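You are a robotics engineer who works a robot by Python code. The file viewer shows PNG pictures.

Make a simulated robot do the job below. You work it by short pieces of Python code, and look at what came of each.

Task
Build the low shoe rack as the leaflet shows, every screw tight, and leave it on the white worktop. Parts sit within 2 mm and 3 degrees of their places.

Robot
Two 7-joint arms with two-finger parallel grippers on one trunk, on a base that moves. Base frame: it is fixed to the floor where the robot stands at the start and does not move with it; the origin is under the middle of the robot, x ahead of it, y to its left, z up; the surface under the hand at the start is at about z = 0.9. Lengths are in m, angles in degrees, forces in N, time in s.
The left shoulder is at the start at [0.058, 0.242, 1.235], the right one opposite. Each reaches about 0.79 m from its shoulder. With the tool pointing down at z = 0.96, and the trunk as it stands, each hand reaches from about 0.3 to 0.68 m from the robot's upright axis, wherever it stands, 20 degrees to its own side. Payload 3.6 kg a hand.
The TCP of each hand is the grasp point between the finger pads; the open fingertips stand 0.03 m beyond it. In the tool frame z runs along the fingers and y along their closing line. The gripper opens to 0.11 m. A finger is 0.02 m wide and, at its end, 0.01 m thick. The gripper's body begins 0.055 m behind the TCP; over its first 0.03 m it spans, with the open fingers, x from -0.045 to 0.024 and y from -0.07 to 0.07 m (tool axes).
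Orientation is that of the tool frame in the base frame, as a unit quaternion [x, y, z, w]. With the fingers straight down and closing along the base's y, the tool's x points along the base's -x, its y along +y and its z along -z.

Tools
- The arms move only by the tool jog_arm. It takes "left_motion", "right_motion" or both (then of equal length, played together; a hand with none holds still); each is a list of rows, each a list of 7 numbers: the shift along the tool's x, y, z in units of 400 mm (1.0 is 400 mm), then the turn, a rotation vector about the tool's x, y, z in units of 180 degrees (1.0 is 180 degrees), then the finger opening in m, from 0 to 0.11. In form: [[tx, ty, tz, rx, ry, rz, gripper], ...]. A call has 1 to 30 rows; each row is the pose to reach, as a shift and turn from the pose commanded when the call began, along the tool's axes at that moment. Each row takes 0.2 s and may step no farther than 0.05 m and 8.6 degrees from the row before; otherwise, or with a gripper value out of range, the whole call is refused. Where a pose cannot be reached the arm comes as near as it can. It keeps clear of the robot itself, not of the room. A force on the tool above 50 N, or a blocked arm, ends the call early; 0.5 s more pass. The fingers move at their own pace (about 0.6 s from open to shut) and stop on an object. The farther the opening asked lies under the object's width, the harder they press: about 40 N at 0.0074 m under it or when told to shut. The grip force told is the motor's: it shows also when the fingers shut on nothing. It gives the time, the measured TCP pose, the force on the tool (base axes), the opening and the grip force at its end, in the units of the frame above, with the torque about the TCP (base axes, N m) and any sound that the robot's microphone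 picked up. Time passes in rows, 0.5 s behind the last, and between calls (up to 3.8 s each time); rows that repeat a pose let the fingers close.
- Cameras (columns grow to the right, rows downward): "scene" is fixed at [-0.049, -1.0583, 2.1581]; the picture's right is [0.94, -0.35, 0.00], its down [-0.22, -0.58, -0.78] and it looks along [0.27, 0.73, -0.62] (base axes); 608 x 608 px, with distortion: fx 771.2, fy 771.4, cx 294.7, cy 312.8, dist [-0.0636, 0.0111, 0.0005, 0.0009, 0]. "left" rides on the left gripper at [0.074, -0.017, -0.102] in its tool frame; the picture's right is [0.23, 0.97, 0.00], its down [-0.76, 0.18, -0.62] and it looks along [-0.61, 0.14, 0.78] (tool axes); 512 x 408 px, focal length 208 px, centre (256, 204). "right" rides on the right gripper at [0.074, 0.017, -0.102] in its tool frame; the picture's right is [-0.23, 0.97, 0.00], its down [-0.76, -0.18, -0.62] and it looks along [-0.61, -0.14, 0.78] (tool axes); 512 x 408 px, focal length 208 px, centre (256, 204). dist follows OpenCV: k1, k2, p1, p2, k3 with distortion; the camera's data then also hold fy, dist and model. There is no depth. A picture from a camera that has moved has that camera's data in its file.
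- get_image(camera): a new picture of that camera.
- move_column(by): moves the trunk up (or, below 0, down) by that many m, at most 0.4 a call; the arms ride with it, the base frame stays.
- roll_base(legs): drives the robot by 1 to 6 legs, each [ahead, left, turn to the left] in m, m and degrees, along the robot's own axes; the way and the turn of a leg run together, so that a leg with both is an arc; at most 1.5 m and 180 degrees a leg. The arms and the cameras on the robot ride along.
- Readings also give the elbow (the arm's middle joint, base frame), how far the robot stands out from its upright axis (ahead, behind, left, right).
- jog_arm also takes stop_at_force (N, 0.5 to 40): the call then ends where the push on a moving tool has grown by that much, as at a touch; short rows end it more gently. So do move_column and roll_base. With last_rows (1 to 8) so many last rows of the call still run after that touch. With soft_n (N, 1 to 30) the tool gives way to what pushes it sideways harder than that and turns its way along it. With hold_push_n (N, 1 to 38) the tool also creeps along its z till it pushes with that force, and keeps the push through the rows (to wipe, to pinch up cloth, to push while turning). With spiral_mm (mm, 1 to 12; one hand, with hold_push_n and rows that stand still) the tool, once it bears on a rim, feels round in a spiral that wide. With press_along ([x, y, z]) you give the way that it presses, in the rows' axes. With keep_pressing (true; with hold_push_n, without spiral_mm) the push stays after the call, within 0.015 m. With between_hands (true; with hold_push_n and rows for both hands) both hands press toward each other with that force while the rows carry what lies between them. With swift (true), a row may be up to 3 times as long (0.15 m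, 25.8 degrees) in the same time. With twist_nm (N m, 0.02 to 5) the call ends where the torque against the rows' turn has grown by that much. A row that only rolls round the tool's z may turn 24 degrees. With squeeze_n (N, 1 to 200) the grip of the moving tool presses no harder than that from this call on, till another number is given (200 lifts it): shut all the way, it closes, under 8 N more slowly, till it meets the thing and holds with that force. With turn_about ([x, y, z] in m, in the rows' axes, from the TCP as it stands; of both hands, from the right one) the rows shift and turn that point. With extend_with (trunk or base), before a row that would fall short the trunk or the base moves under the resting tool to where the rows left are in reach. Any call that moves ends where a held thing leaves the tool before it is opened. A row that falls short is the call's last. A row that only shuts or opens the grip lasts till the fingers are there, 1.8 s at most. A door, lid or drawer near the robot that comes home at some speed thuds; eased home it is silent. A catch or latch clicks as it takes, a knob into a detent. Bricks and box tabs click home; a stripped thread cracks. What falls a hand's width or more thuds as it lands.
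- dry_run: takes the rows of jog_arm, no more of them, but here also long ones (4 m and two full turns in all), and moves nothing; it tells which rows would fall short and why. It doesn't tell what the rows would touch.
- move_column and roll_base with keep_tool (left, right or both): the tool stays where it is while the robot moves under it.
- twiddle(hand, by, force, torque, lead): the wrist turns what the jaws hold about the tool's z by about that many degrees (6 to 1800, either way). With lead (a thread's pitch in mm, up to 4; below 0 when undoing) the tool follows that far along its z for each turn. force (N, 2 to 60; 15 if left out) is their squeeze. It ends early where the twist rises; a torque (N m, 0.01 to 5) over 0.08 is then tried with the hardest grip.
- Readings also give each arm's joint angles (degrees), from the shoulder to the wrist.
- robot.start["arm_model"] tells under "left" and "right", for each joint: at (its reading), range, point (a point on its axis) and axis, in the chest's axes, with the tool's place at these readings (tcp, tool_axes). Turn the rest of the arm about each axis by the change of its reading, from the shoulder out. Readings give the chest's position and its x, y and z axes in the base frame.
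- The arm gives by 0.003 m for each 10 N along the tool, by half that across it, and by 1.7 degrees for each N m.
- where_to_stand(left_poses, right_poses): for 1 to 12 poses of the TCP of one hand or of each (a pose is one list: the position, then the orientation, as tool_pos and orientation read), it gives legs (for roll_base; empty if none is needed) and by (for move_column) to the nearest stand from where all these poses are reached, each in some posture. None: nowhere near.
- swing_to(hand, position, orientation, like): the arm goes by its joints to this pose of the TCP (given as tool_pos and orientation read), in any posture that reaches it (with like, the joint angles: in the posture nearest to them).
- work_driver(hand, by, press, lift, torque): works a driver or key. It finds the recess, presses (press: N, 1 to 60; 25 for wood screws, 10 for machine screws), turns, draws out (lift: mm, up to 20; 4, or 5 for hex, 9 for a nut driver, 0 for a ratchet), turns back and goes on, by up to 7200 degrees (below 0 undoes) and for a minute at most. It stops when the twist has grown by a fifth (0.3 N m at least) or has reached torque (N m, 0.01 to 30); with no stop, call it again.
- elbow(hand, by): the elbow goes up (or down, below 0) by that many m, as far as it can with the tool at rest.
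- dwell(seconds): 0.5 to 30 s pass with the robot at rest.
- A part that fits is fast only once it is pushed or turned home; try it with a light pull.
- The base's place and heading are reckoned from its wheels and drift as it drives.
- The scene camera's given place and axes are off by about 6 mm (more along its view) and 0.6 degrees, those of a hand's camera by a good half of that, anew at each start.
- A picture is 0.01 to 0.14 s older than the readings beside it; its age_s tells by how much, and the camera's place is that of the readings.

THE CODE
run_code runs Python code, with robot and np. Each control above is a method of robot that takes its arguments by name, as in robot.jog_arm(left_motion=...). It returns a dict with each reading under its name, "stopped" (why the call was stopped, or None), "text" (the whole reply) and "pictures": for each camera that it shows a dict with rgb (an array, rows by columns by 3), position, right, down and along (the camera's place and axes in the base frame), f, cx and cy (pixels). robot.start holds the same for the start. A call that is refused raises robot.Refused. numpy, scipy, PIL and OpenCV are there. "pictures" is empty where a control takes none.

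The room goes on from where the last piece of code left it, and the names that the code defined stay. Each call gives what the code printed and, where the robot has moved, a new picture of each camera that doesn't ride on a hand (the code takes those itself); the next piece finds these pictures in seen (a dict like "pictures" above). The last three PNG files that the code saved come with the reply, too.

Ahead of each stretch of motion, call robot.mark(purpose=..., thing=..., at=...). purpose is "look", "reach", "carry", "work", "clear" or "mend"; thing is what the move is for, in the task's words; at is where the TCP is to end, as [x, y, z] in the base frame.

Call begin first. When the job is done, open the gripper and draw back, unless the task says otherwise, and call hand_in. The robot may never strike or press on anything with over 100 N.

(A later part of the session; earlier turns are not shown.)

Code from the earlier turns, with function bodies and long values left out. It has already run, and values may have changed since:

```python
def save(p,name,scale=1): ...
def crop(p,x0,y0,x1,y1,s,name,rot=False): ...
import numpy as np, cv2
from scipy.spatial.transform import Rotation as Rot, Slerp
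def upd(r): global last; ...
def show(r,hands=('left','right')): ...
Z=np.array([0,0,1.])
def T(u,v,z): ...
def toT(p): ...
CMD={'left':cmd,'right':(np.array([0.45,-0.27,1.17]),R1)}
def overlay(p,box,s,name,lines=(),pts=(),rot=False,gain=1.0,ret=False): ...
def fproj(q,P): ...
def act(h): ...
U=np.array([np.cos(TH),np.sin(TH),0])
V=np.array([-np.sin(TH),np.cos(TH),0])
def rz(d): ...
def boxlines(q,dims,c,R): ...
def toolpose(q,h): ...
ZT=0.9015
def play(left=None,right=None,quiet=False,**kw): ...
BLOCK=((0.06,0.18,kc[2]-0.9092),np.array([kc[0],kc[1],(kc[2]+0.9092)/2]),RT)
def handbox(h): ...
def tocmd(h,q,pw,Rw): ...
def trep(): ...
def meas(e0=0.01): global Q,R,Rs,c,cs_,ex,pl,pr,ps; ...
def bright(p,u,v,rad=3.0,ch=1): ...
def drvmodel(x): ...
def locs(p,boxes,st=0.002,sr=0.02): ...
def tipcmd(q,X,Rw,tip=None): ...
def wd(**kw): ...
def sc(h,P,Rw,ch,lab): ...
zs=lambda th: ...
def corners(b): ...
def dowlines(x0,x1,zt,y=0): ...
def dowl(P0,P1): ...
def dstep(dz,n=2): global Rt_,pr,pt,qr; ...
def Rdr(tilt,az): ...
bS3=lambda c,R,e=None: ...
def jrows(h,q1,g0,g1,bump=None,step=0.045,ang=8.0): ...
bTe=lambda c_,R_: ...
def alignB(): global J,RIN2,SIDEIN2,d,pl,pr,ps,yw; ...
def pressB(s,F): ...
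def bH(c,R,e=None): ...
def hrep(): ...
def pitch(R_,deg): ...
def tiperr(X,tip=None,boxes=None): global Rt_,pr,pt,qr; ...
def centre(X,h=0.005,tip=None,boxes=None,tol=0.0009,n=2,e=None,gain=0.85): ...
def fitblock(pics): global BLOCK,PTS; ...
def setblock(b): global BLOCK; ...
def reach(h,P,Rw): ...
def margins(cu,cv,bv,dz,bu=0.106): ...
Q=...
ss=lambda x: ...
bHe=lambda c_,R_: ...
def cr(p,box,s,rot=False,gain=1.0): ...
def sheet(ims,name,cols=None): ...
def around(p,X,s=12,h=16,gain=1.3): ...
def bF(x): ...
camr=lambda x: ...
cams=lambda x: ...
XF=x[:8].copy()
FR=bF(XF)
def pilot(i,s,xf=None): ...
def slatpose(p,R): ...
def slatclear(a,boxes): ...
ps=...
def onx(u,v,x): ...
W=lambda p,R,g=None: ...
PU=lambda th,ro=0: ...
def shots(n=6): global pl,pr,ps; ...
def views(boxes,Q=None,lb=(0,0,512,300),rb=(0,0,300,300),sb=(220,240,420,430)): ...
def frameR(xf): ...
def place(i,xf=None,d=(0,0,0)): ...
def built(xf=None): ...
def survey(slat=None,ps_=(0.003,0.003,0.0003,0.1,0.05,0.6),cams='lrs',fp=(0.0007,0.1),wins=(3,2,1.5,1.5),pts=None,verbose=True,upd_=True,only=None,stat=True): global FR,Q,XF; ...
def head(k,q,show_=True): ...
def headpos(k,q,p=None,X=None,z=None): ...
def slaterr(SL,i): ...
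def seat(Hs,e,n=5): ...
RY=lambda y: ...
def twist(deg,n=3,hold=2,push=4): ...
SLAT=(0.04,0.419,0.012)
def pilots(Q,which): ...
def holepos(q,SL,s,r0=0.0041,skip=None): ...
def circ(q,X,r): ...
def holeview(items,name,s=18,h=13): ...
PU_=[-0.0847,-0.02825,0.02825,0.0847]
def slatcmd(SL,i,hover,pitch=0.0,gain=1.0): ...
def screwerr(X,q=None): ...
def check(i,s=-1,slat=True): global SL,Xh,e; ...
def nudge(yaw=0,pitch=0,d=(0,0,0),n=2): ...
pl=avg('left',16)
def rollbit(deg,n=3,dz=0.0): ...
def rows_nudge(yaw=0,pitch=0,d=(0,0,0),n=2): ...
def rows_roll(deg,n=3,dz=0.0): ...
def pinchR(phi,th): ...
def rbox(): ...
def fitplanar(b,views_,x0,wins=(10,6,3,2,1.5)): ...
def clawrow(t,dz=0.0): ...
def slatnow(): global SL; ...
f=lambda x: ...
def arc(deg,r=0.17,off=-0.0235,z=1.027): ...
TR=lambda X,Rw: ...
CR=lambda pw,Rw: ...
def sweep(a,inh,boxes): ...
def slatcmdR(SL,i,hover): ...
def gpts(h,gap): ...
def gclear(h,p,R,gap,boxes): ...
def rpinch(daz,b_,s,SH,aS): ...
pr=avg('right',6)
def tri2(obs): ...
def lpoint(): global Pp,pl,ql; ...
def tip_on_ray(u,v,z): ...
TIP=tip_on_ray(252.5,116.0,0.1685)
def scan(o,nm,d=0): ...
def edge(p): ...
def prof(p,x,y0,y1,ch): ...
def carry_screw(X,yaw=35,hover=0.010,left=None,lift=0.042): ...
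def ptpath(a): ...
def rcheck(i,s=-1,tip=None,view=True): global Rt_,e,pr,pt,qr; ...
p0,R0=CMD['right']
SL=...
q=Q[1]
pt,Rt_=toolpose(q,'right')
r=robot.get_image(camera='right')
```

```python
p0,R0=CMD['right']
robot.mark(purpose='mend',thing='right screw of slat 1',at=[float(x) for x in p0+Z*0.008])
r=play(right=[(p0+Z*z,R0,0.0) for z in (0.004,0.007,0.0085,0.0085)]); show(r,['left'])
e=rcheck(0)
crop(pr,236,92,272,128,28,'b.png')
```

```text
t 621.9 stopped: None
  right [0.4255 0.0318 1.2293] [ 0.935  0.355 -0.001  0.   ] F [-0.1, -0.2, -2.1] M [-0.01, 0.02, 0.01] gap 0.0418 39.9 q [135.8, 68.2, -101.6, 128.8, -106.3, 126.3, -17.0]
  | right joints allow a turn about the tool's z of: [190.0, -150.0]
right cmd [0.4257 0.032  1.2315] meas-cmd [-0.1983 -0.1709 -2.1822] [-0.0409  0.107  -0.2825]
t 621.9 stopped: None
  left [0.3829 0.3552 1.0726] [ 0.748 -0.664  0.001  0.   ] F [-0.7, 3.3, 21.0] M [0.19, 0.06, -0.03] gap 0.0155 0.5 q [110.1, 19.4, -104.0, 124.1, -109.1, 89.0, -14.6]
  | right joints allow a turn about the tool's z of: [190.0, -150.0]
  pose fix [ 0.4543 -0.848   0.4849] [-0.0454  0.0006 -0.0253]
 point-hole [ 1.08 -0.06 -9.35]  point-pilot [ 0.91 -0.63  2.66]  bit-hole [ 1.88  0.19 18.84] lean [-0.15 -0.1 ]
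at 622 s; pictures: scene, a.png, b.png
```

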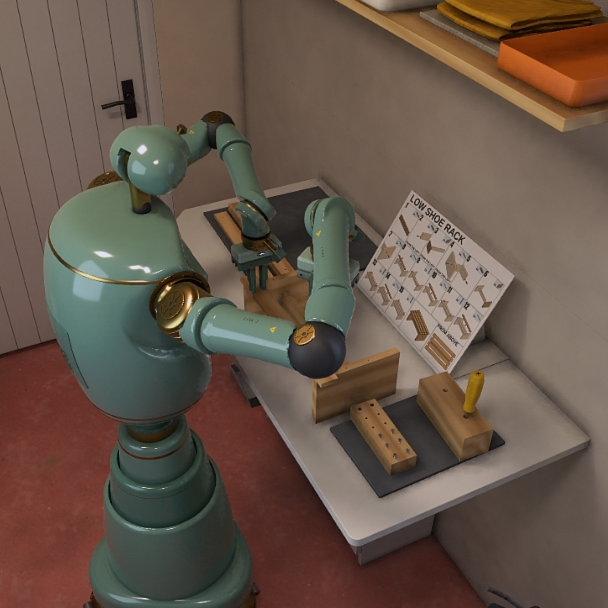

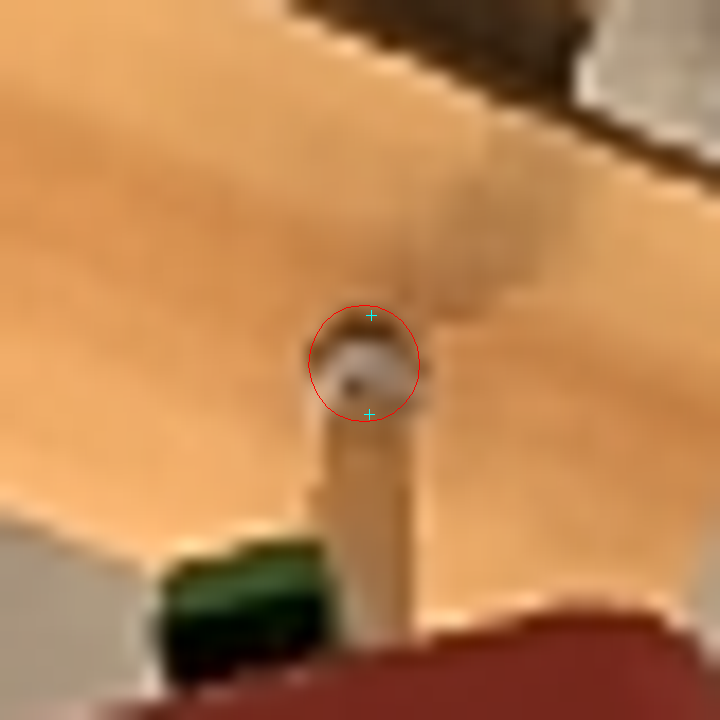

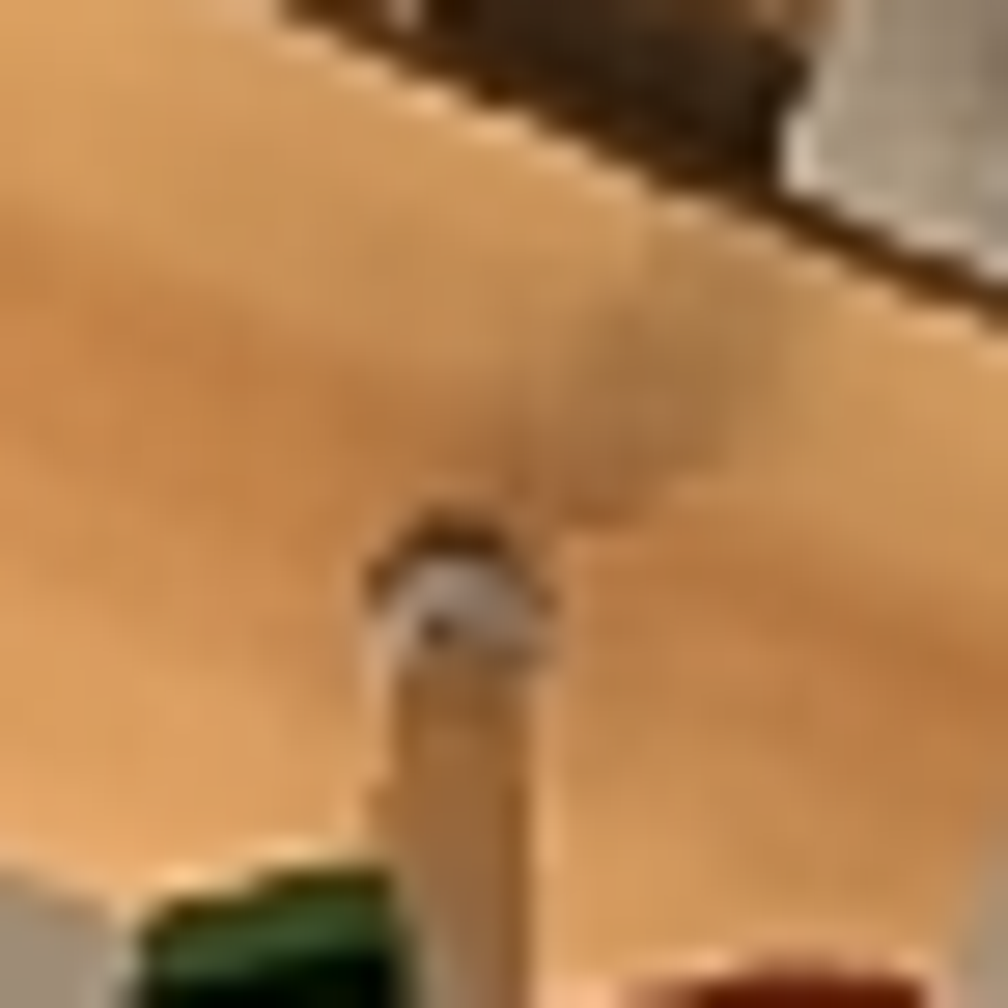

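```python
shots(10)
SL=survey((SLAT,SL[1]*[1,1,0]+Z*place(0)[1][2],SL[2]),ps_=(0.003,0.003,0.0005,0.2,0.3,0.8),only=dict(r=list(range(len(FR)+2))),verbose=False); slaterr(SL,0)
print(XF, [toT(pilot(0,s)-(place(0)[1]+place(0)[2].apply([0,s*0.1805,0])))*1000 for s in (1,-1)])
print([ (b[0],toT(b[1])) for b in FR])
pilots(Q,[('l',1,1),('l',2,1),('l',3,1),('r',1,-1),('r',2,-1)])
Xl=SL[1]+SL[2].apply([0,0.1805,0.006])
ims=[]
for q in (Q[0],Q[2]):
    u,v=fproj(q,np.array([Xl]))[0].astype(int); print(u,v)
    ims.append(overlay(q,(u-18,v-18,u+18,v+18),20,None,lines=[circ(q,Xl,0.0041),circ(q,Xl+Z*0.018,0.004)],ret=True,gain=1.4))
sheet(ims,'a.png'); save(pl,'b.png',2)
pics={}
def scan2(o,nm,d=0):
    if isinstance(o,dict):
        if 'rgb' in o and np.asarray(o['rgb']).shape[:2]==(408,512): pics[nm]=o
        elif d<2:
            for k,v in list(o.items())[:60]: scan2(v,nm+'.'+str(k),d+1)
    elif isinstance(o,(list,tuple)) and d<2 and len(o)<20:
        for i,v in enumerate(o): scan2(v,nm+'[%d]'%i,d+1)
for k,v in list(globals().items()):
    if k not in ('old','LOG','pics') and not k.startswith('__'): scan2(v,k)
print({k:(p.get('st'),np.round(p['position'],2).tolist()) for k,p in pics.items()})
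```

```text
frame [-0.03 -0.07] -0.013  slat [-0.1  -0.22 -0.21] [ 0.   -0.02 -0.01] sd [0.23 0.25 0.26]  pn [[-1.2, -0.8, 1.6], [0.3, -1.1, 0.5], [-0.9, -0.4, 1.6]]
 left hole [ 0.51 -0.75 -0.45]  right hole [-0.01 -0.75  0.03]  rot [-0.08 -0.07 -0.08]
[ 0.5046  0.1624 -0.0019  0.0005  0.0586  0.0094 -0.0007 -0.0001] [array([ 0.0695, -0.0001, -6.    ]), array([ 0.2   , -0.0004, -6.    ])]
[((0.06, 0.343, 0.018), array([0.5051, 0.1624, 0.9594])), ((0.13, 0.018, 0.21), array([0.5048, 0.3429, 0.9658])), ((0.13, 0.018, 0.21), array([ 0.5043, -0.0181,  0.9658]))]
  pilot l 1 1 [179.59 189.43] off [ 0.33 -0.28  0.  ]
  pilot l 2 1 [106.48 176.52] off [-0.16 -0.14  0.  ]
  pilot l 3 1 [ 25.53 162.14] off [-0.35 -0.08  0.  ]
  pilot r 1 -1 [268.8   64.29] off [ 0.6  -0.02  0.  ]
  pilot r 2 -1 [290.08   5.49] off [0.01 0.17 0.  ]
246 209
252 281
{'p': (5, [0.58, -0.02, 1.22]), 'Rr': (0, [0.34, -0.02, 1.28]), 'A': (0, [0.6, 0.24, 1.27]), 'B': (0, [0.56, 0.24, 1.14]), 'D1': (0, [0.41, 0.01, 1.19]), 'Rb': (0, [0.46, -0.2, 1.27]), 'PIC.L': (0, [0.32, 0.38, 1.26]), 'PIC.A': (0, [0.6, 0.24, 1.27]), 'PIC.B': (0, [0.56, 0.24, 1.14]), 'PIC.D1': (0, [0.41, 0.01, 1.19]), 'PIC.D2': (0, [0.41, -0.06, 1.15]), 'PIC.Rr': (0, [0.34, -0.02, 1.28]), 'PIC.Rb': (0, [0.46, -0.2, 1.27]), 'PIC.F1': (1, [0.29, 1.03, 1.35]), 'PIC.F2': (1, [0.5, 0.66, 1.27]), 'PIC.E1': (0, [0.3, 0.2, 1.35]), 'PIC.D3': (0, [0.41, -0.06, 1.1]), 'D3': (0, [0.41, -0.06, 1.1]), 'D4': (None, [0.41, -0.06, 1.08]), 'E1': (0, [0.3, 0.2, 1.35]), 'cL': (0, [0.32, 0.38, 1.26]), 'F1': (1, [0.29, 1.03, 1.35]), 'F2': (1, [0.5, 0.66, 1.27]), 'G1': (1, [0.6, 0.82, 1.09]), 'po': (5, [0.57, -0.09, 1.25]), 'G2': (1, [0.6, 0.82, 1.04]), 'Q[0]': (5, [0.41, 0.28, 1.17]), 'Q[1]': (5, [0.49, 0.07, 1.33]), 'H1b': (1, [0.27, 0.89, 1.49]), 'H2b':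 (1, [0.4, 0.69, 1.15]), 'q2': (1, [0.27, 0.88, 1.48]), 'vs[0][0]': (1, [0.29, 1.03, 1.35]), 'vs[0][1]': (1, [0.29, 1.02, 1.35]), 'vs[1][0]': (1, [0.5, 0.66, 1.27]), 'vs[1][1]': (1, [0.5, 0.65, 1.27]), 'vs[2][0]': (0, [0.32, 0.38, 1.26]), 'vs[2][1]': (0, [0.32, 0.38, 1.26]), 'vs[3][0]': (0, [0.3, 0.2, 1.35]), 'vs[3][1]': (0, [0.3, 0.2, 1.35]), 'H3': (1, [0.27, 0.81, 1.41]), 'H4': (1, [0.4, 0.69, 1.15]), 'H5': (1, [0.27, 0.82, 1.4]), 'H6': (1, [0.27, 0.81, 1.39]), 'H7': (1, [0.27, 0.82, 1.37]), 'H8': (1, [0.27, 0.81, 1.4]), 'H9': (1, [0.27, 0.81, 1.4]), 'pr': (5, [0.49, 0.07, 1.33]), 'J1': (1, [0.43, 0.95, 1.1]), 'J2': (1, [0.58, 0.84, 0.99]), 'J3': (1, [0.54, 0.88, 0.98]), 'J4': (1, [0.45, 0.97, 0.98]), 'J5': (1, [0.42, 1.03, 1.09]), 'J6': (1, [0.52, 1.3, 0.9]), 'J7': (1, [0.63, 1.18, 0.9]), 'J8': (1, [0.6, 1.18, 0.98]), 'J9': (1, [0.43, 0.54, 1.2]), 'pl': (5, [0.41, 0.28, 1.17]), 'K1': (2, [0.66, 0.57, 1.19]), 'K2': (2, [0.47, -0.07, 1.2]), 'J.Q[0]': (5, [0.51, 0.17, 1.09]), 'J.Q[1]': (5, [0.57, -0.09, 1.25]), 'M1': (2, [0.61, 0.37, 1.26]), 'M2': (2, [0.4, 0.14, 1.15]), 'M3': (2, [0.61, 0.37, 1.25]), 'M4': (2, [0.4, 0.14, 1.15]), 'M5': (2, [0.61, 0.37, 1.24]), 'M6': (2, [0.4, 0.14, 1.15]), 'M7': (2, [0.61, 0.37, 1.23]), 'M8': (2, [0.4, 0.14, 1.15]), 'N1': (2, [0.35, 0.44, 1.09]), 'N2': (2, [0.33, 0.33, 1.08]), 'N3': (2, [0.4, 0.14, 1.15]), 'N4': (2, [0.36, 0.31, 1.09]), 'N5': (2, [0.4, 0.14, 1.15]), 'pa': (5, [0.39, -0.05, 1.05]), 'qr': (5, [0.49, 0.07, 1.33]), 'DHOMEpic': (2, [0.76, -0.04, 1.19]), 'ql': (5, [0.4, 0.32, 1.19]), 'ql_': (5, [0.49, 0.51, 1.16]), 'Qc[0]': (5, [0.4, 0.32, 1.19]), 'Qc[1]': (5, [0.75, -0.08, 1.29])}
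at 622 s; pictures: a.png, b.png
```

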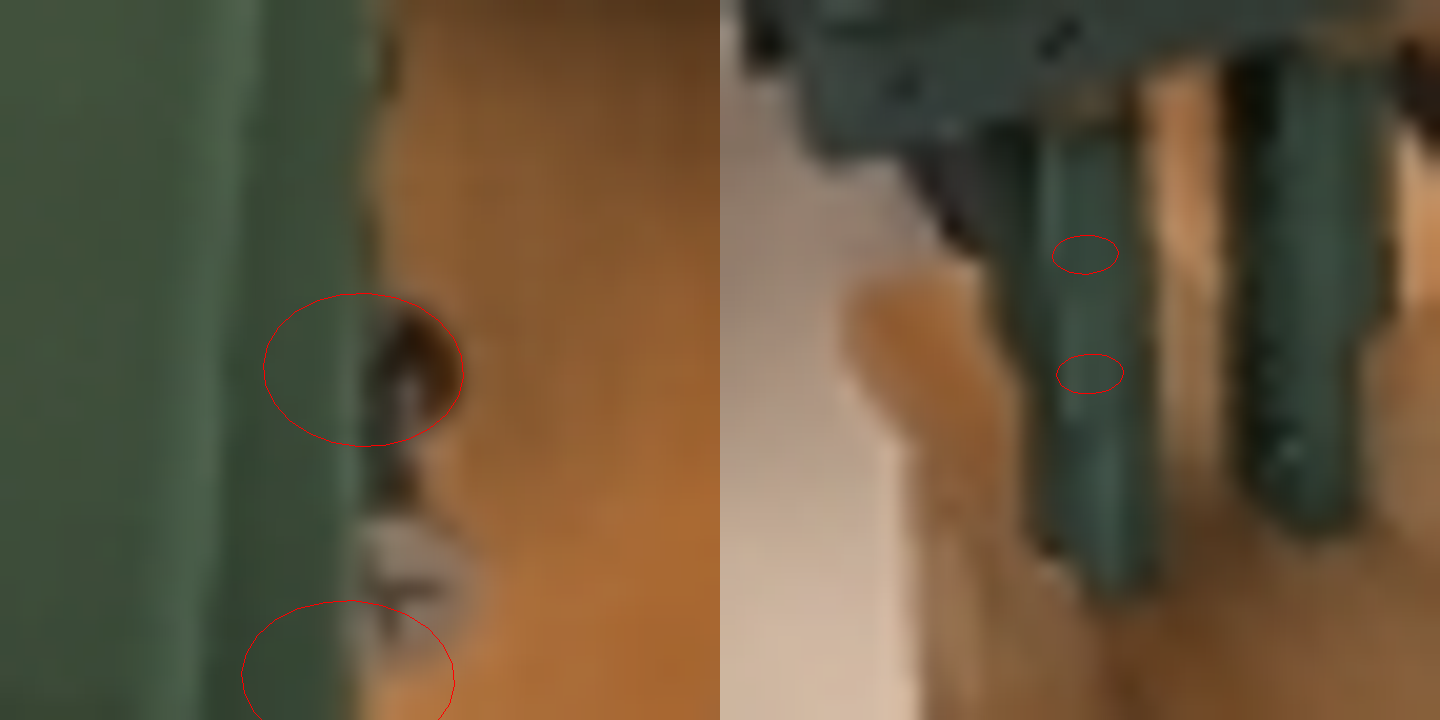

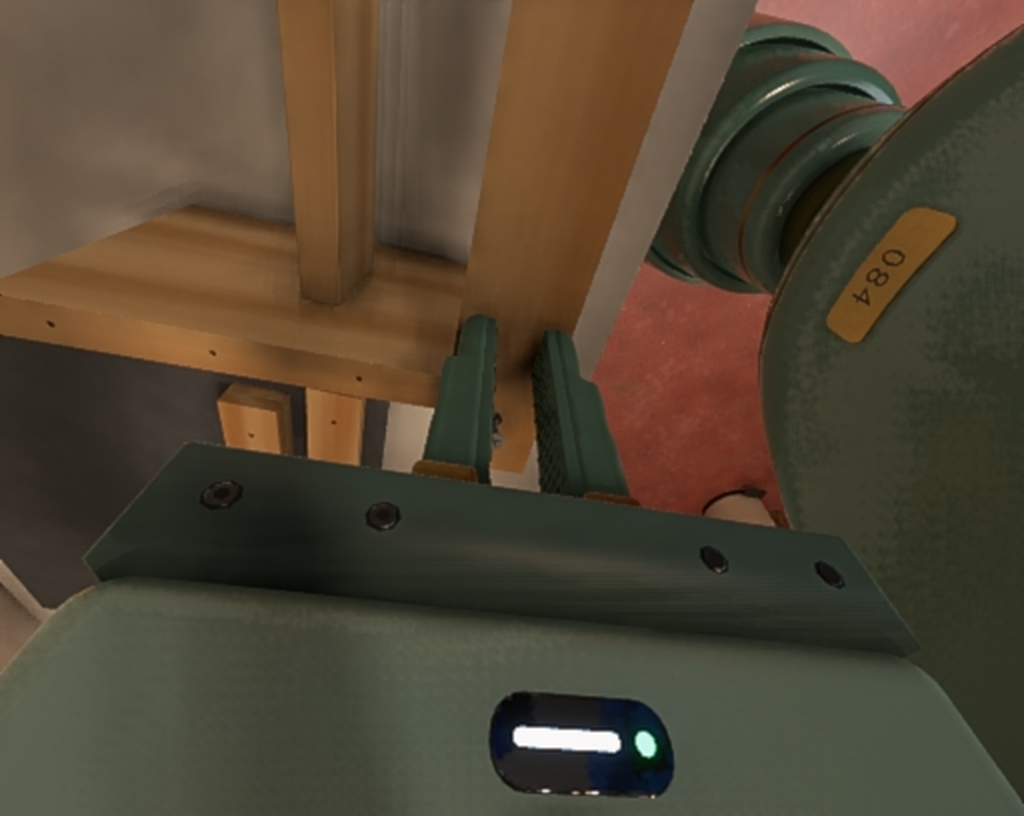

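```python
def pilot(i,s,xf=None):
    xf=XF if xf is None else xf
    Ry=Rot.from_rotvec([0,0,xf[2]]); return T(xf[0],xf[1],ZT+xf[6]+0.13)+Ry.apply(U*([-0.0838,-0.0278,0.0282,0.0842][i]+(xf[7] if s>0 else 0))+V*0.1805*s)
PU_old=list(PU_); PU_=[-0.0838,-0.0278,0.0282,0.0842]
p0,R0=CMD['right']
robot.mark(purpose='mend',thing='bit into the right screw of slat 1',at=[float(x) for x in p0-Z*0.004])
tip=p0+R0.apply(TIP)+T(0.0011,0.0002,0); rows=[]
for t in [0,0]+list(np.linspace(0,1,9)[1:])+[1,1]:
    R1=R0*rz(-60*t); rows.append((tip-R1.apply(TIP),R1,0.0))
play(right=rows,hold_push_n=4.5)
e=rcheck(0)
crop(pr,236,92,272,128,28,'b.png')
```

```text
CMD re-estimated
t 624.5 stopped: None
  right [0.4259 0.0344 1.2285] [ 0.632  0.775 -0.001 -0.001] F [-0.6, -0.4, 2.6] M [-0.03, 0.03, 0.03] gap 0.0418 40.4 q [136.9, 68.1, -103.2, 129.1, -105.5, 125.0, -76.2]
  | right joints allow a turn about the tool's z of: [250.0, -90.0]
right cmd [0.4261 0.0334 1.2267] meas-cmd [-0.2233  1.0143  1.8039] [-0.0167  0.1612 -0.2573]
  pose fix [ 0.2432 -0.049   1.398 ] [-0.0249 -0.04    0.0986]
 point-hole [  3.03  -0.33 -11.56]  point-pilot [ 2.11 -1.07  0.47]  bit-hole [ 3.22  0.41 16.64] lean [-0.   -0.03]
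at 625 s; pictures: scene, a.png, b.png
```

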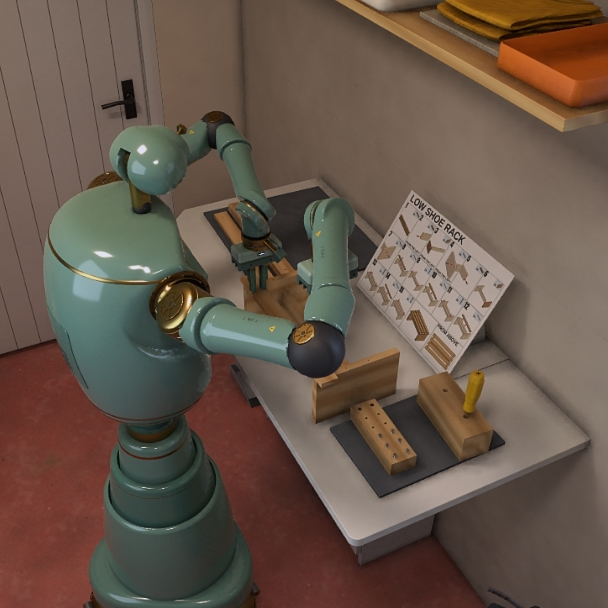

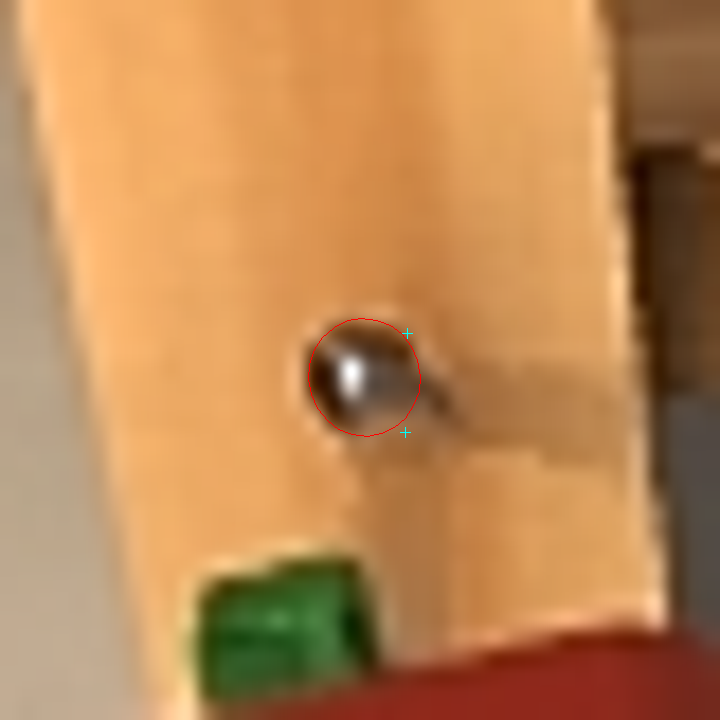

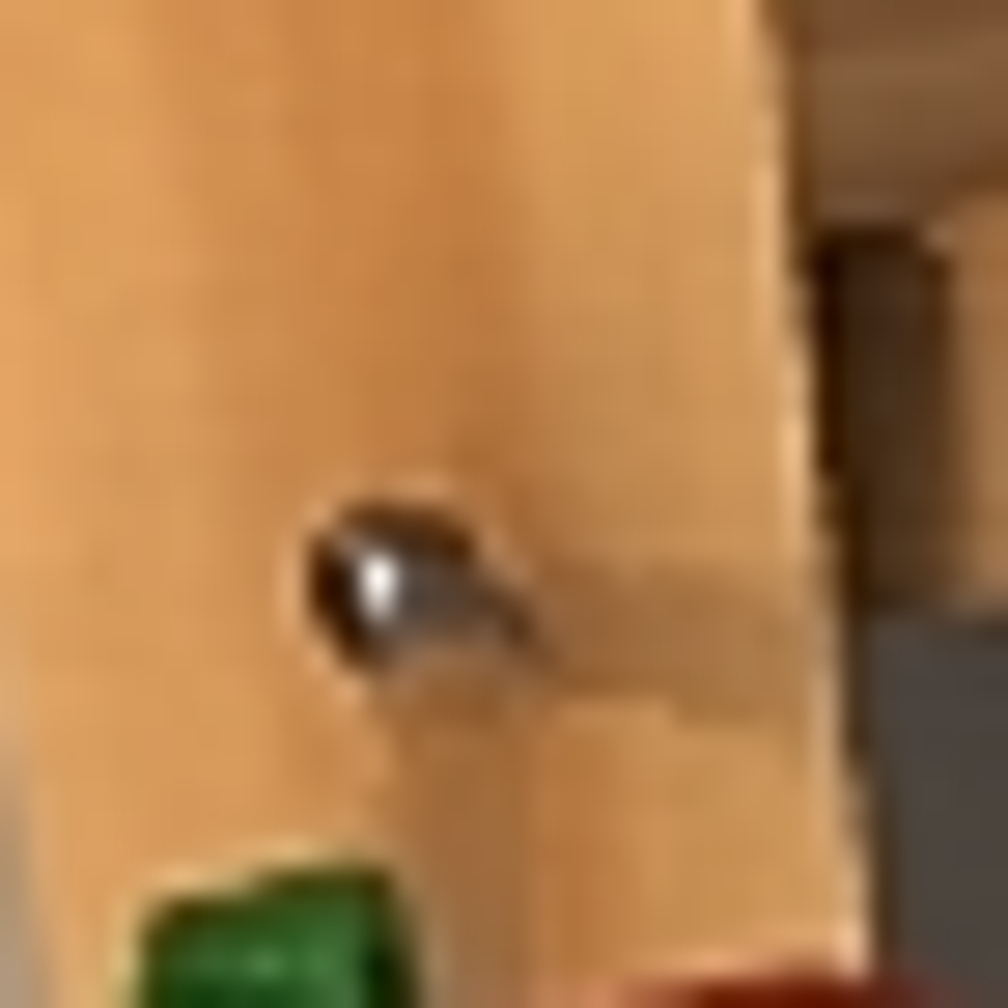

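```python
p0,R0=CMD['right']
d=T(-0.0044,-0.0016,0)
robot.mark(purpose='mend',thing='screw point into the pilot hole',at=[float(x) for x in p0+d])
play(right=[(p0+d*t,R0,0.0) for t in (0.25,0.5,0.75,1,1,1)],hold_push_n=4.5)
e=rcheck(0)
crop(pr,236,92,272,128,28,'b.png')
```

```text
CMD re-estimated
t 626.0 stopped: None
  right [0.4214 0.0307 1.2274] [0.634 0.774 0.001 0.   ] F [0.1, 0.8, -0.6] M [0.08, 0.01, -0.01] gap 0.0418 40.1 q [137.3, 69.0, -103.0, 130.0, -105.5, 125.5, -76.2]
  | right joints allow a turn about the tool's z of: [250.0, -90.0]
right cmd [0.4217 0.0305 1.2277] meas-cmd [-0.3247  0.2404 -0.3285] [ 0.0889 -0.0722 -0.5072]
  pose fix [ 0.0534 -1.0289  0.1881] [-0.0415 -0.0041  0.047 ]
 point-hole [ -0.87  -1.78 -11.57]  point-pilot [-1.79 -2.52  0.46]  bit-hole [-0.76 -1.11 16.64] lean [0.16 0.1 ]
at 626 s; pictures: scene, a.png, b.png
```

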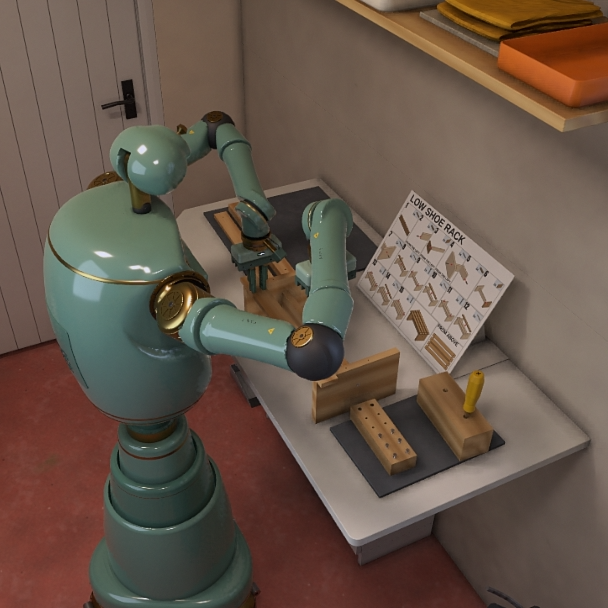

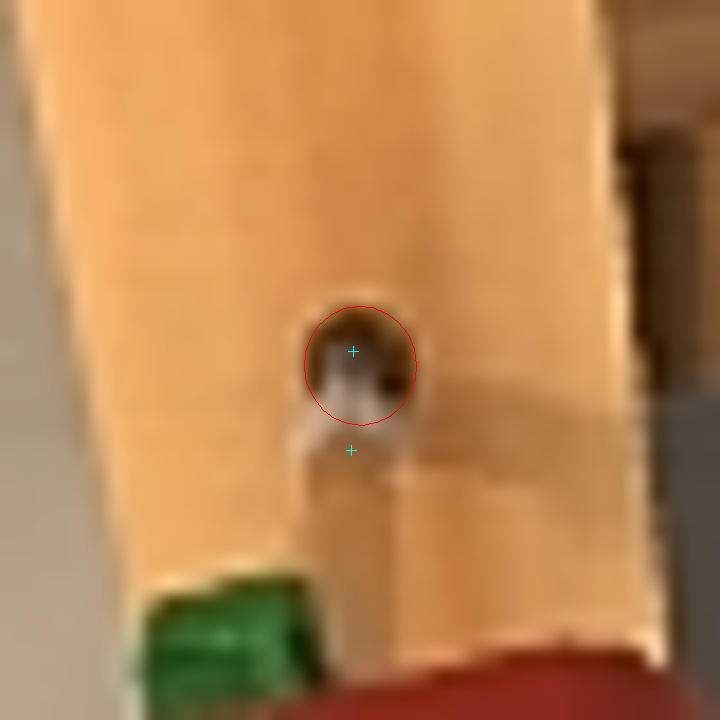

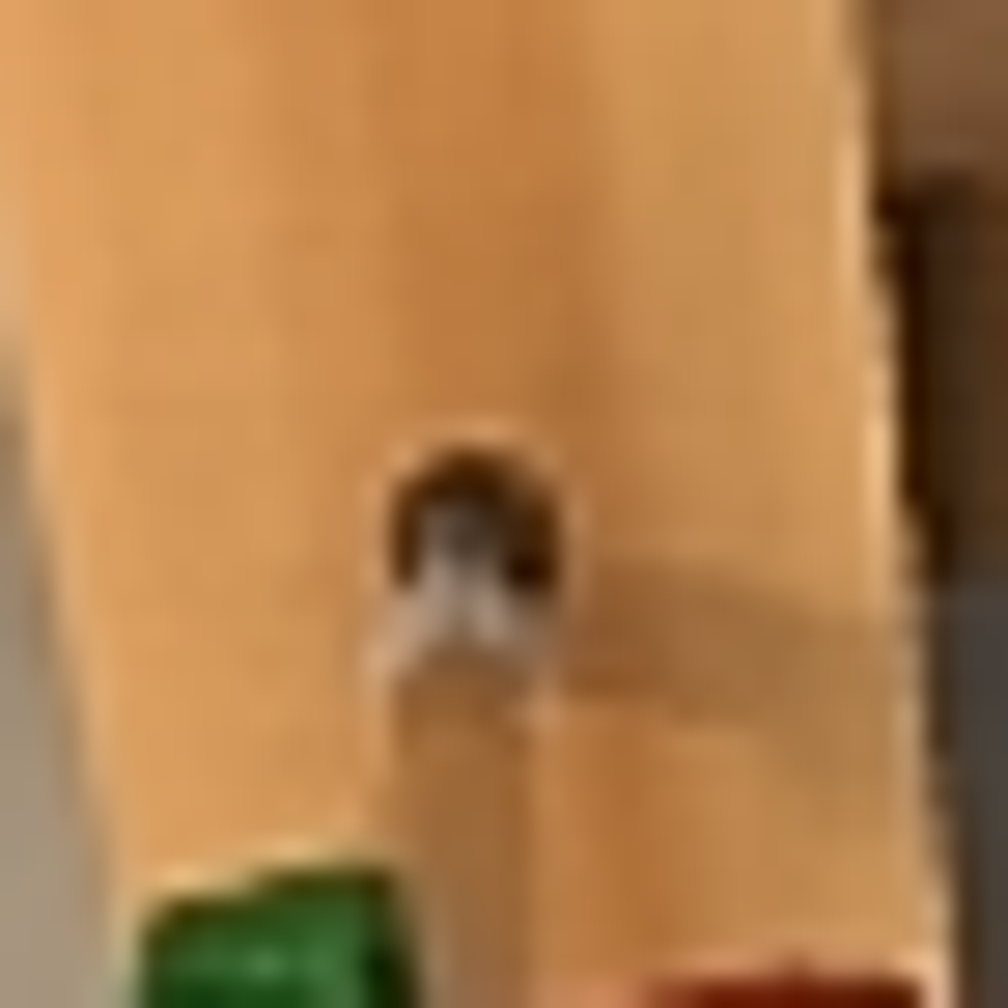

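```python
p0,R0=CMD['right']
d=T(-0.0009,0.0,0)
robot.mark(purpose='work',thing='drive right screw of slat 1',at=[float(x) for x in p0-Z*0.019])
r=play(right=[(p0+d,R0,0.0)]*8,hold_push_n=13); show(r,['left'])
e=rcheck(0)
crop(pr,236,92,272,128,28,'b.png')
```

```text
CMD re-estimated
t 627.9 stopped: None
  right [0.421  0.0311 1.2274] [0.634 0.774 0.001 0.001] F [-0.2, 0.2, 8.0] M [0.02, -0.03, 0.04] gap 0.0418 40.3 q [137.1, 69.1, -102.8, 130.1, -105.5, 125.4, -76.1]
  | right joints allow a turn about the tool's z of: [250.0, -90.0]
right cmd [0.4207 0.0312 1.2247] meas-cmd [ 0.3175 -0.095   2.6865] [ 0.0167 -0.1611 -0.5072]
t 627.9 stopped: None
  left [0.3829 0.3544 1.0733] [ 0.748 -0.664  0.001  0.   ] F [-0.2, 1.4, 21.5] M [0.15, 0.08, -0.05] gap 0.0155 0.2 q [110.1, 19.3, -104.0, 124.1, -109.1, 88.9, -14.7]
  | right joints allow a turn about the tool's z of: [250.0, -90.0]
  pose fix [ 2.4932 -1.0894  0.1133] [-0.0094  0.0163  0.0592]
 point-hole [ -0.07  -1.4  -12.4 ]  point-pilot [-0.99 -2.14 -0.37]  bit-hole [ 0.02 -0.7  15.8 ] lean [0.21 0.06]
at 629 s; pictures: scene, a.png, b.png
```

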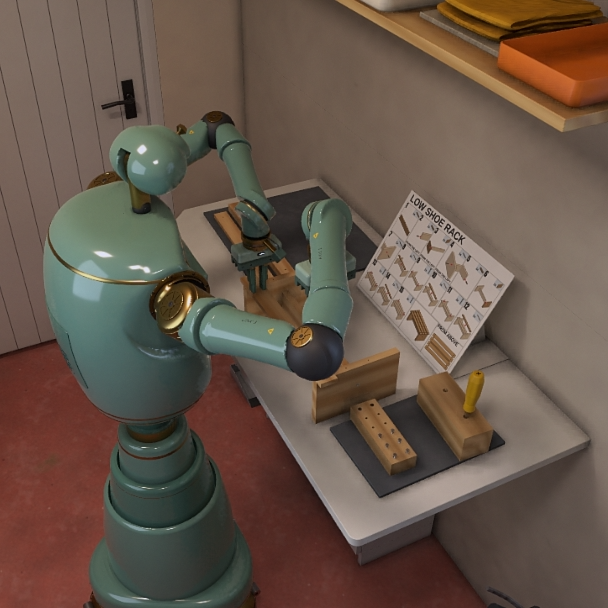

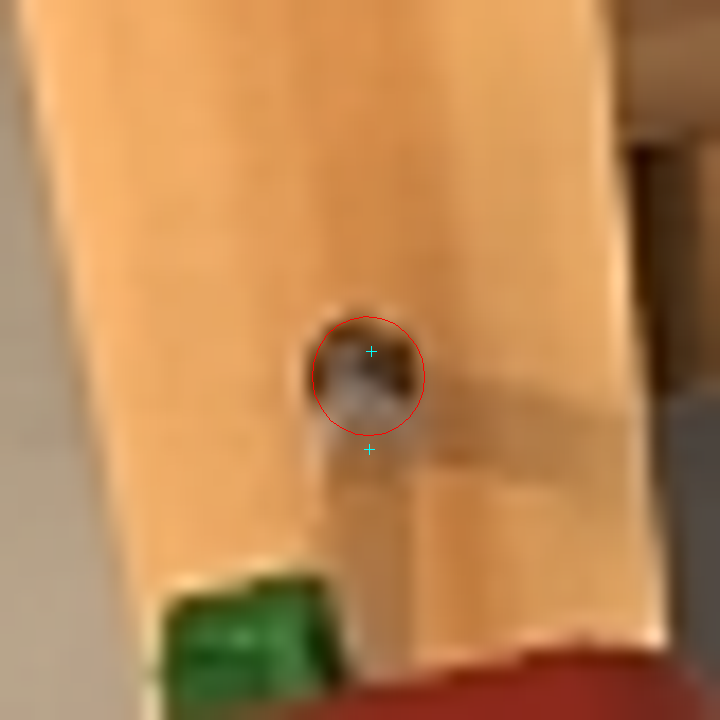

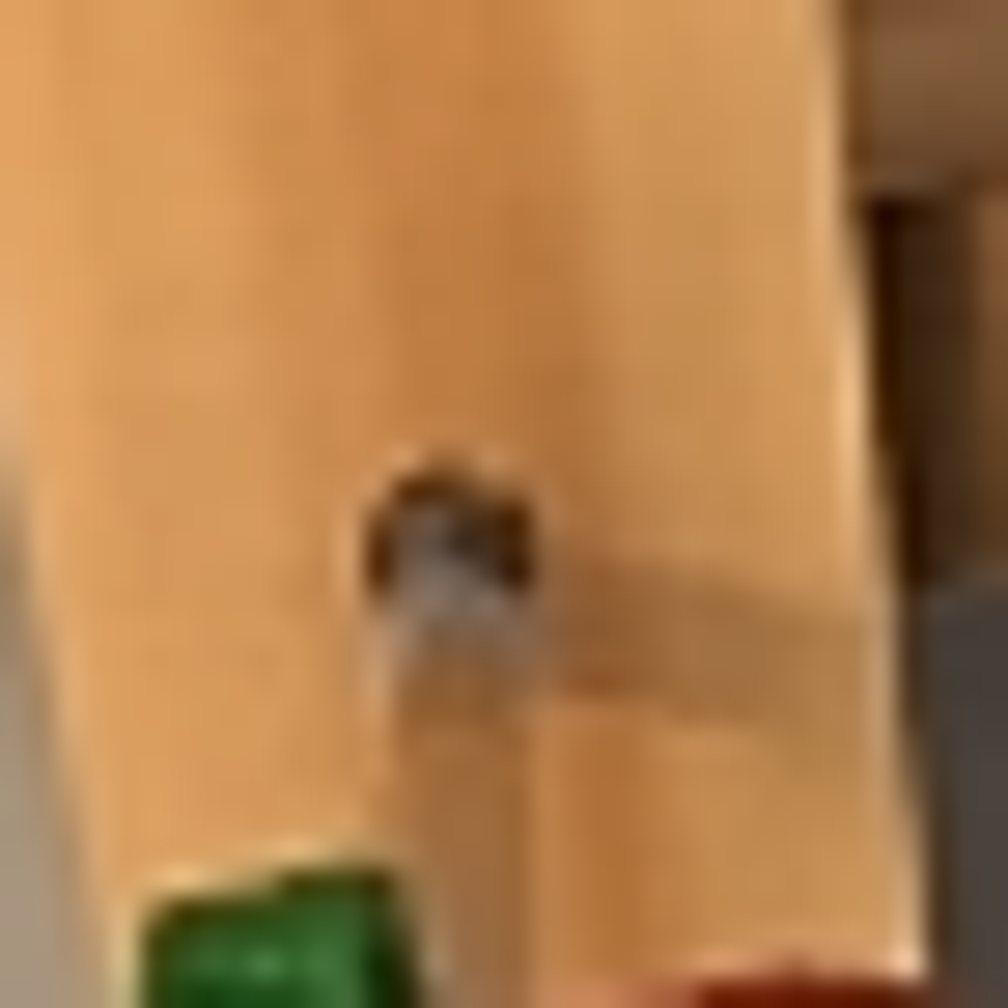

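```python
r=upd(robot.dwell(seconds=0.5)); show(r)
ims=[cr(robot.get_image(camera='right')['pictures']['right'],(240,102,266,128),16,gain=1.2) for k in range(4)]
sheet(ims,'b.png')
e=rcheck(0)
```

```text
t 631.2 stopped: None
  left [0.383  0.3544 1.0732] [ 0.748 -0.664  0.001  0.   ] F [-0.3, 0.6, 21.0] M [0.16, 0.05, 0.02] gap 0.0155 0.2 q [110.1, 19.3, -104.0, 124.0, -109.1, 88.9, -14.7]
  right [0.4209 0.0311 1.2273] [0.634 0.774 0.001 0.001] F [0.4, -0.1, 11.6] M [0.03, 0.02, -0.02] gap 0.0418 39.6 q [137.1, 69.1, -102.8, 130.1, -105.6, 125.4, -76.0]
  pose fix [ 3.3041 -1.1545 -0.2939] [-0.0109  0.0037  0.0086]
 point-hole [ -0.77  -1.13 -12.19]  point-pilot [-1.68 -1.87 -0.17]  bit-hole [-0.62 -0.47 16.01] lean [0.1  0.14]
at 633 s; pictures: scene, b.png, a.png
```

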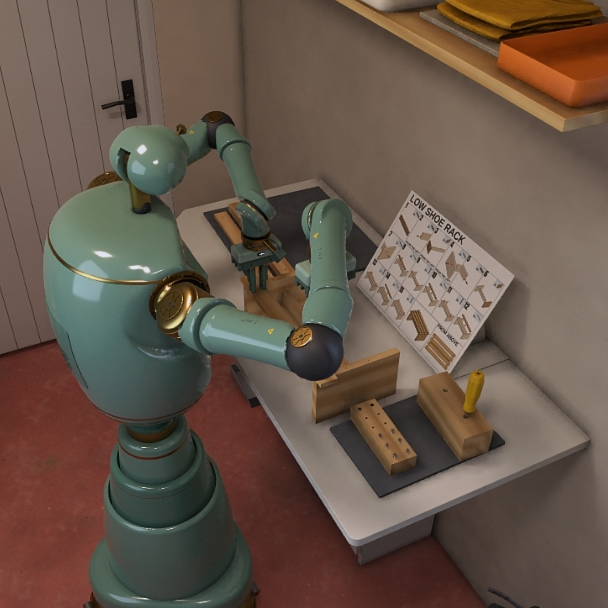

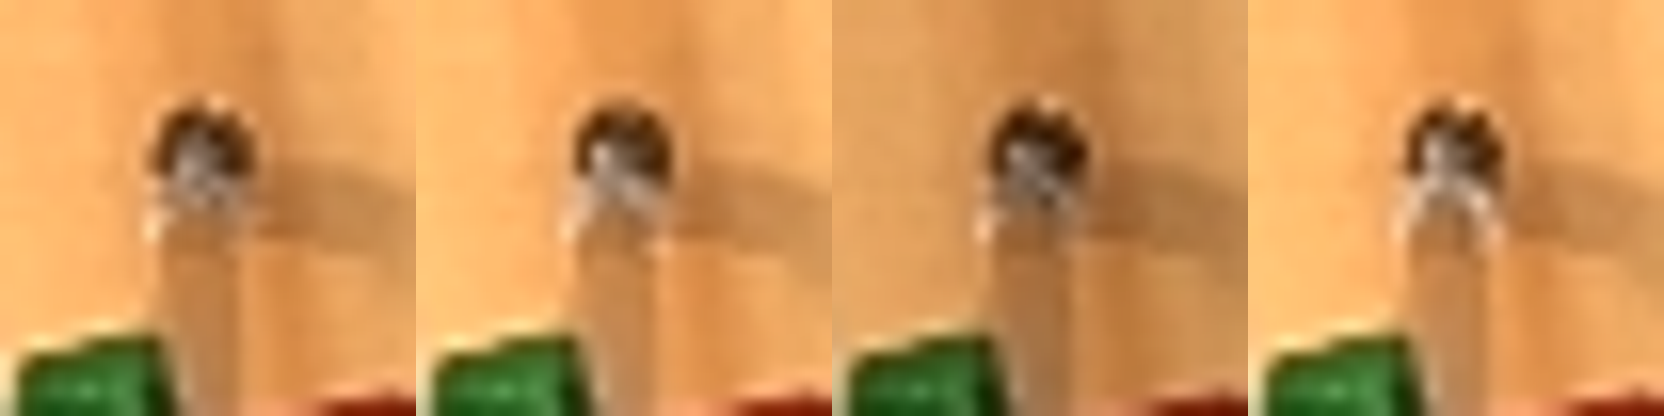

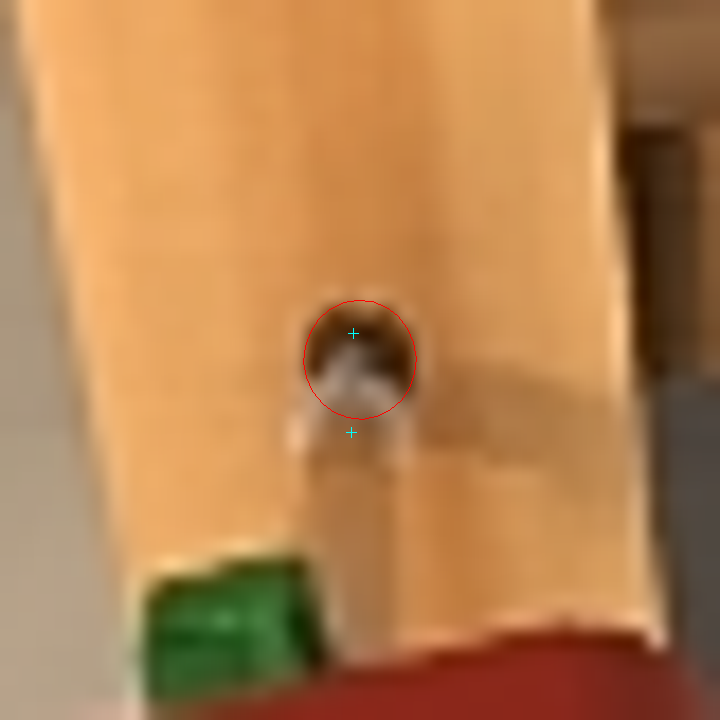

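```python
p0,R0=CMD['right']
robot.mark(purpose='mend',thing='right screw of slat 1',at=[float(x) for x in p0+Z*0.004])
r=play(right=[(p0+Z*z,R0,0.0) for z in (0.003,0.004)]); show(r,['left'])
shots(10)
XF0=XF.copy()
SL=survey((SLAT,SL[1]*[1,1,0]+Z*place(0)[1][2],SL[2]),ps_=(0.003,0.003,0.0005,0.2,0.3,0.8),fp=(0.003,0.6),only=dict(r=list(range(len(FR)+2))),verbose=True,wins=(4,3,2,1.5)); slaterr(SL,0)
pilots(Q,[('l',1,1),('l',2,1),('l',3,1),('r',1,-1),('r',2,-1),('r',3,-1)])
views([SL]+FR+[BLOCK],Q,lb=(0,0,400,260),rb=(170,0,512,250),sb=(220,240,420,480))
```

```text
t 633.7 stopped: None
  right [0.4197 0.0305 1.2262] [0.634 0.774 0.    0.001] F [-0.6, -0.5, -2.5] M [0.0, 0.01, 0.0] gap 0.0418 40.4 q [137.2, 69.1, -102.7, 130.2, -105.5, 125.7, -76.1]
  | right joints allow a turn about the tool's z of: [250.0, -90.0]
right cmd [0.4207 0.0312 1.2287] meas-cmd [-0.9825 -0.695  -2.5135] [-0.0722 -0.0889 -0.5072]
t 633.7 stopped: None
  left [0.383  0.3543 1.0732] [ 0.748 -0.664  0.001  0.   ] F [-1.1, 1.8, 21.2] M [0.1, 0.02, -0.04] gap 0.0155 0.3 q [110.1, 19.4, -104.0, 124.1, -109.1, 89.0, -14.7]
  | right joints allow a turn about the tool's z of: [250.0, -90.0]
  view 0 box 0 e5:26:-0.07 e7:19:+0.18
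  view 0 box 1 e3:6:-0.07 e5:23:-0.43 e6:21:+0.58 e7:26:-0.21 e11:3:-0.57
  view 0 box 2 e0:28:-0.07 e8:15:+0.14 e10:34:-0.00 e11:41:-0.02
  view 1 box 0 e1:6:+0.01 e5:30:-0.02 e7:30:+0.06
  view 1 box 1 e1:15:+0.34 e5:23:-0.01 e6:21:+0.82 e7:18:-0.90 e10:4:+0.71
  view 1 box 3 e2:32:-0.03 e6:4:-0.04 e9:31:-0.08 e10:42:+0.02 e11:41:-0.14
  view 1 box 4 e3:7:+0.10 e4:20:-0.02 e7:41:+0.00 e11:4:-0.11
  view 2 box 0 e0:10:+0.79 e1:9:+0.40 e3:1:-1.13 e4:29:+0.01 e7:47:-0.16 e8:2:+1.07 e9:3:-0.79 e10:3:-0.87
  view 2 box 1 e3:6:-0.97 e6:15:+0.01 e7:13:+0.56 e11:2:-0.03
  view 2 box 2 e3:18:+0.02 e7:1:+0.54 e10:12:+0.08 e11:16:+0.11
  view 2 box 3 e0:32:+0.18 e1:30:-0.40 e3:21:-0.22 e5:2:-0.88 e6:4:+0.24 e7:1:-0.07 e8:35:+0.12 e10:40:+0.03 e11:34:-0.01
  view 2 box 4 e0:13:+0.53 e1:15:+0.14 e3:15:-0.10 e4:44:-0.25 e5:39:+0.01 e7:45:-0.09 e8:9:-0.18 e9:9:+0.05 e10:9:+0.03
  view 2 box 5 e0:13:-0.56 e1:17:+0.26 e3:17:+0.07 e4:47:+0.20 e5:14:+0.64 e7:40:+0.28 e8:17:+0.32 e9:17:+0.90 e10:17:-0.01
 frame [ 0.38 -0.07] 0.025  slat [-0.04  6.85  0.04] [-0.3  -0.04 -0.18] sd [0.27 0.37 0.35]  pn [[-1.1, -0.2, -0.1], [2.6, -1.2, 0.9], [-0.9, -0.3, 1.4]]
 left hole [-0.17  6.2  -1.15]  right hole [-1.97  6.21  1.23]  rot [-0.38 -0.11 -0.29]
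  pilot l 1 1 [179.5  189.64] off [0.18 0.02 0.  ]
  pilot l 2 1 [106.45 176.79] off [-0.05 -0.08  0.  ]
  pilot l 3 1 [ 25.7  162.55] off [-0.13 -0.22  0.  ]
  pilot r 1 -1 [296.13 101.25] off [-0.24  0.15  0.  ]
  pilot r 2 -1 [339.2   94.28] off [-0.15  0.2   0.  ]
  pilot r 3 -1 [383.95  87.14] off [0.07 0.13 0.  ]
at 634 s; pictures: scene, a.png, b.png, c.png
```

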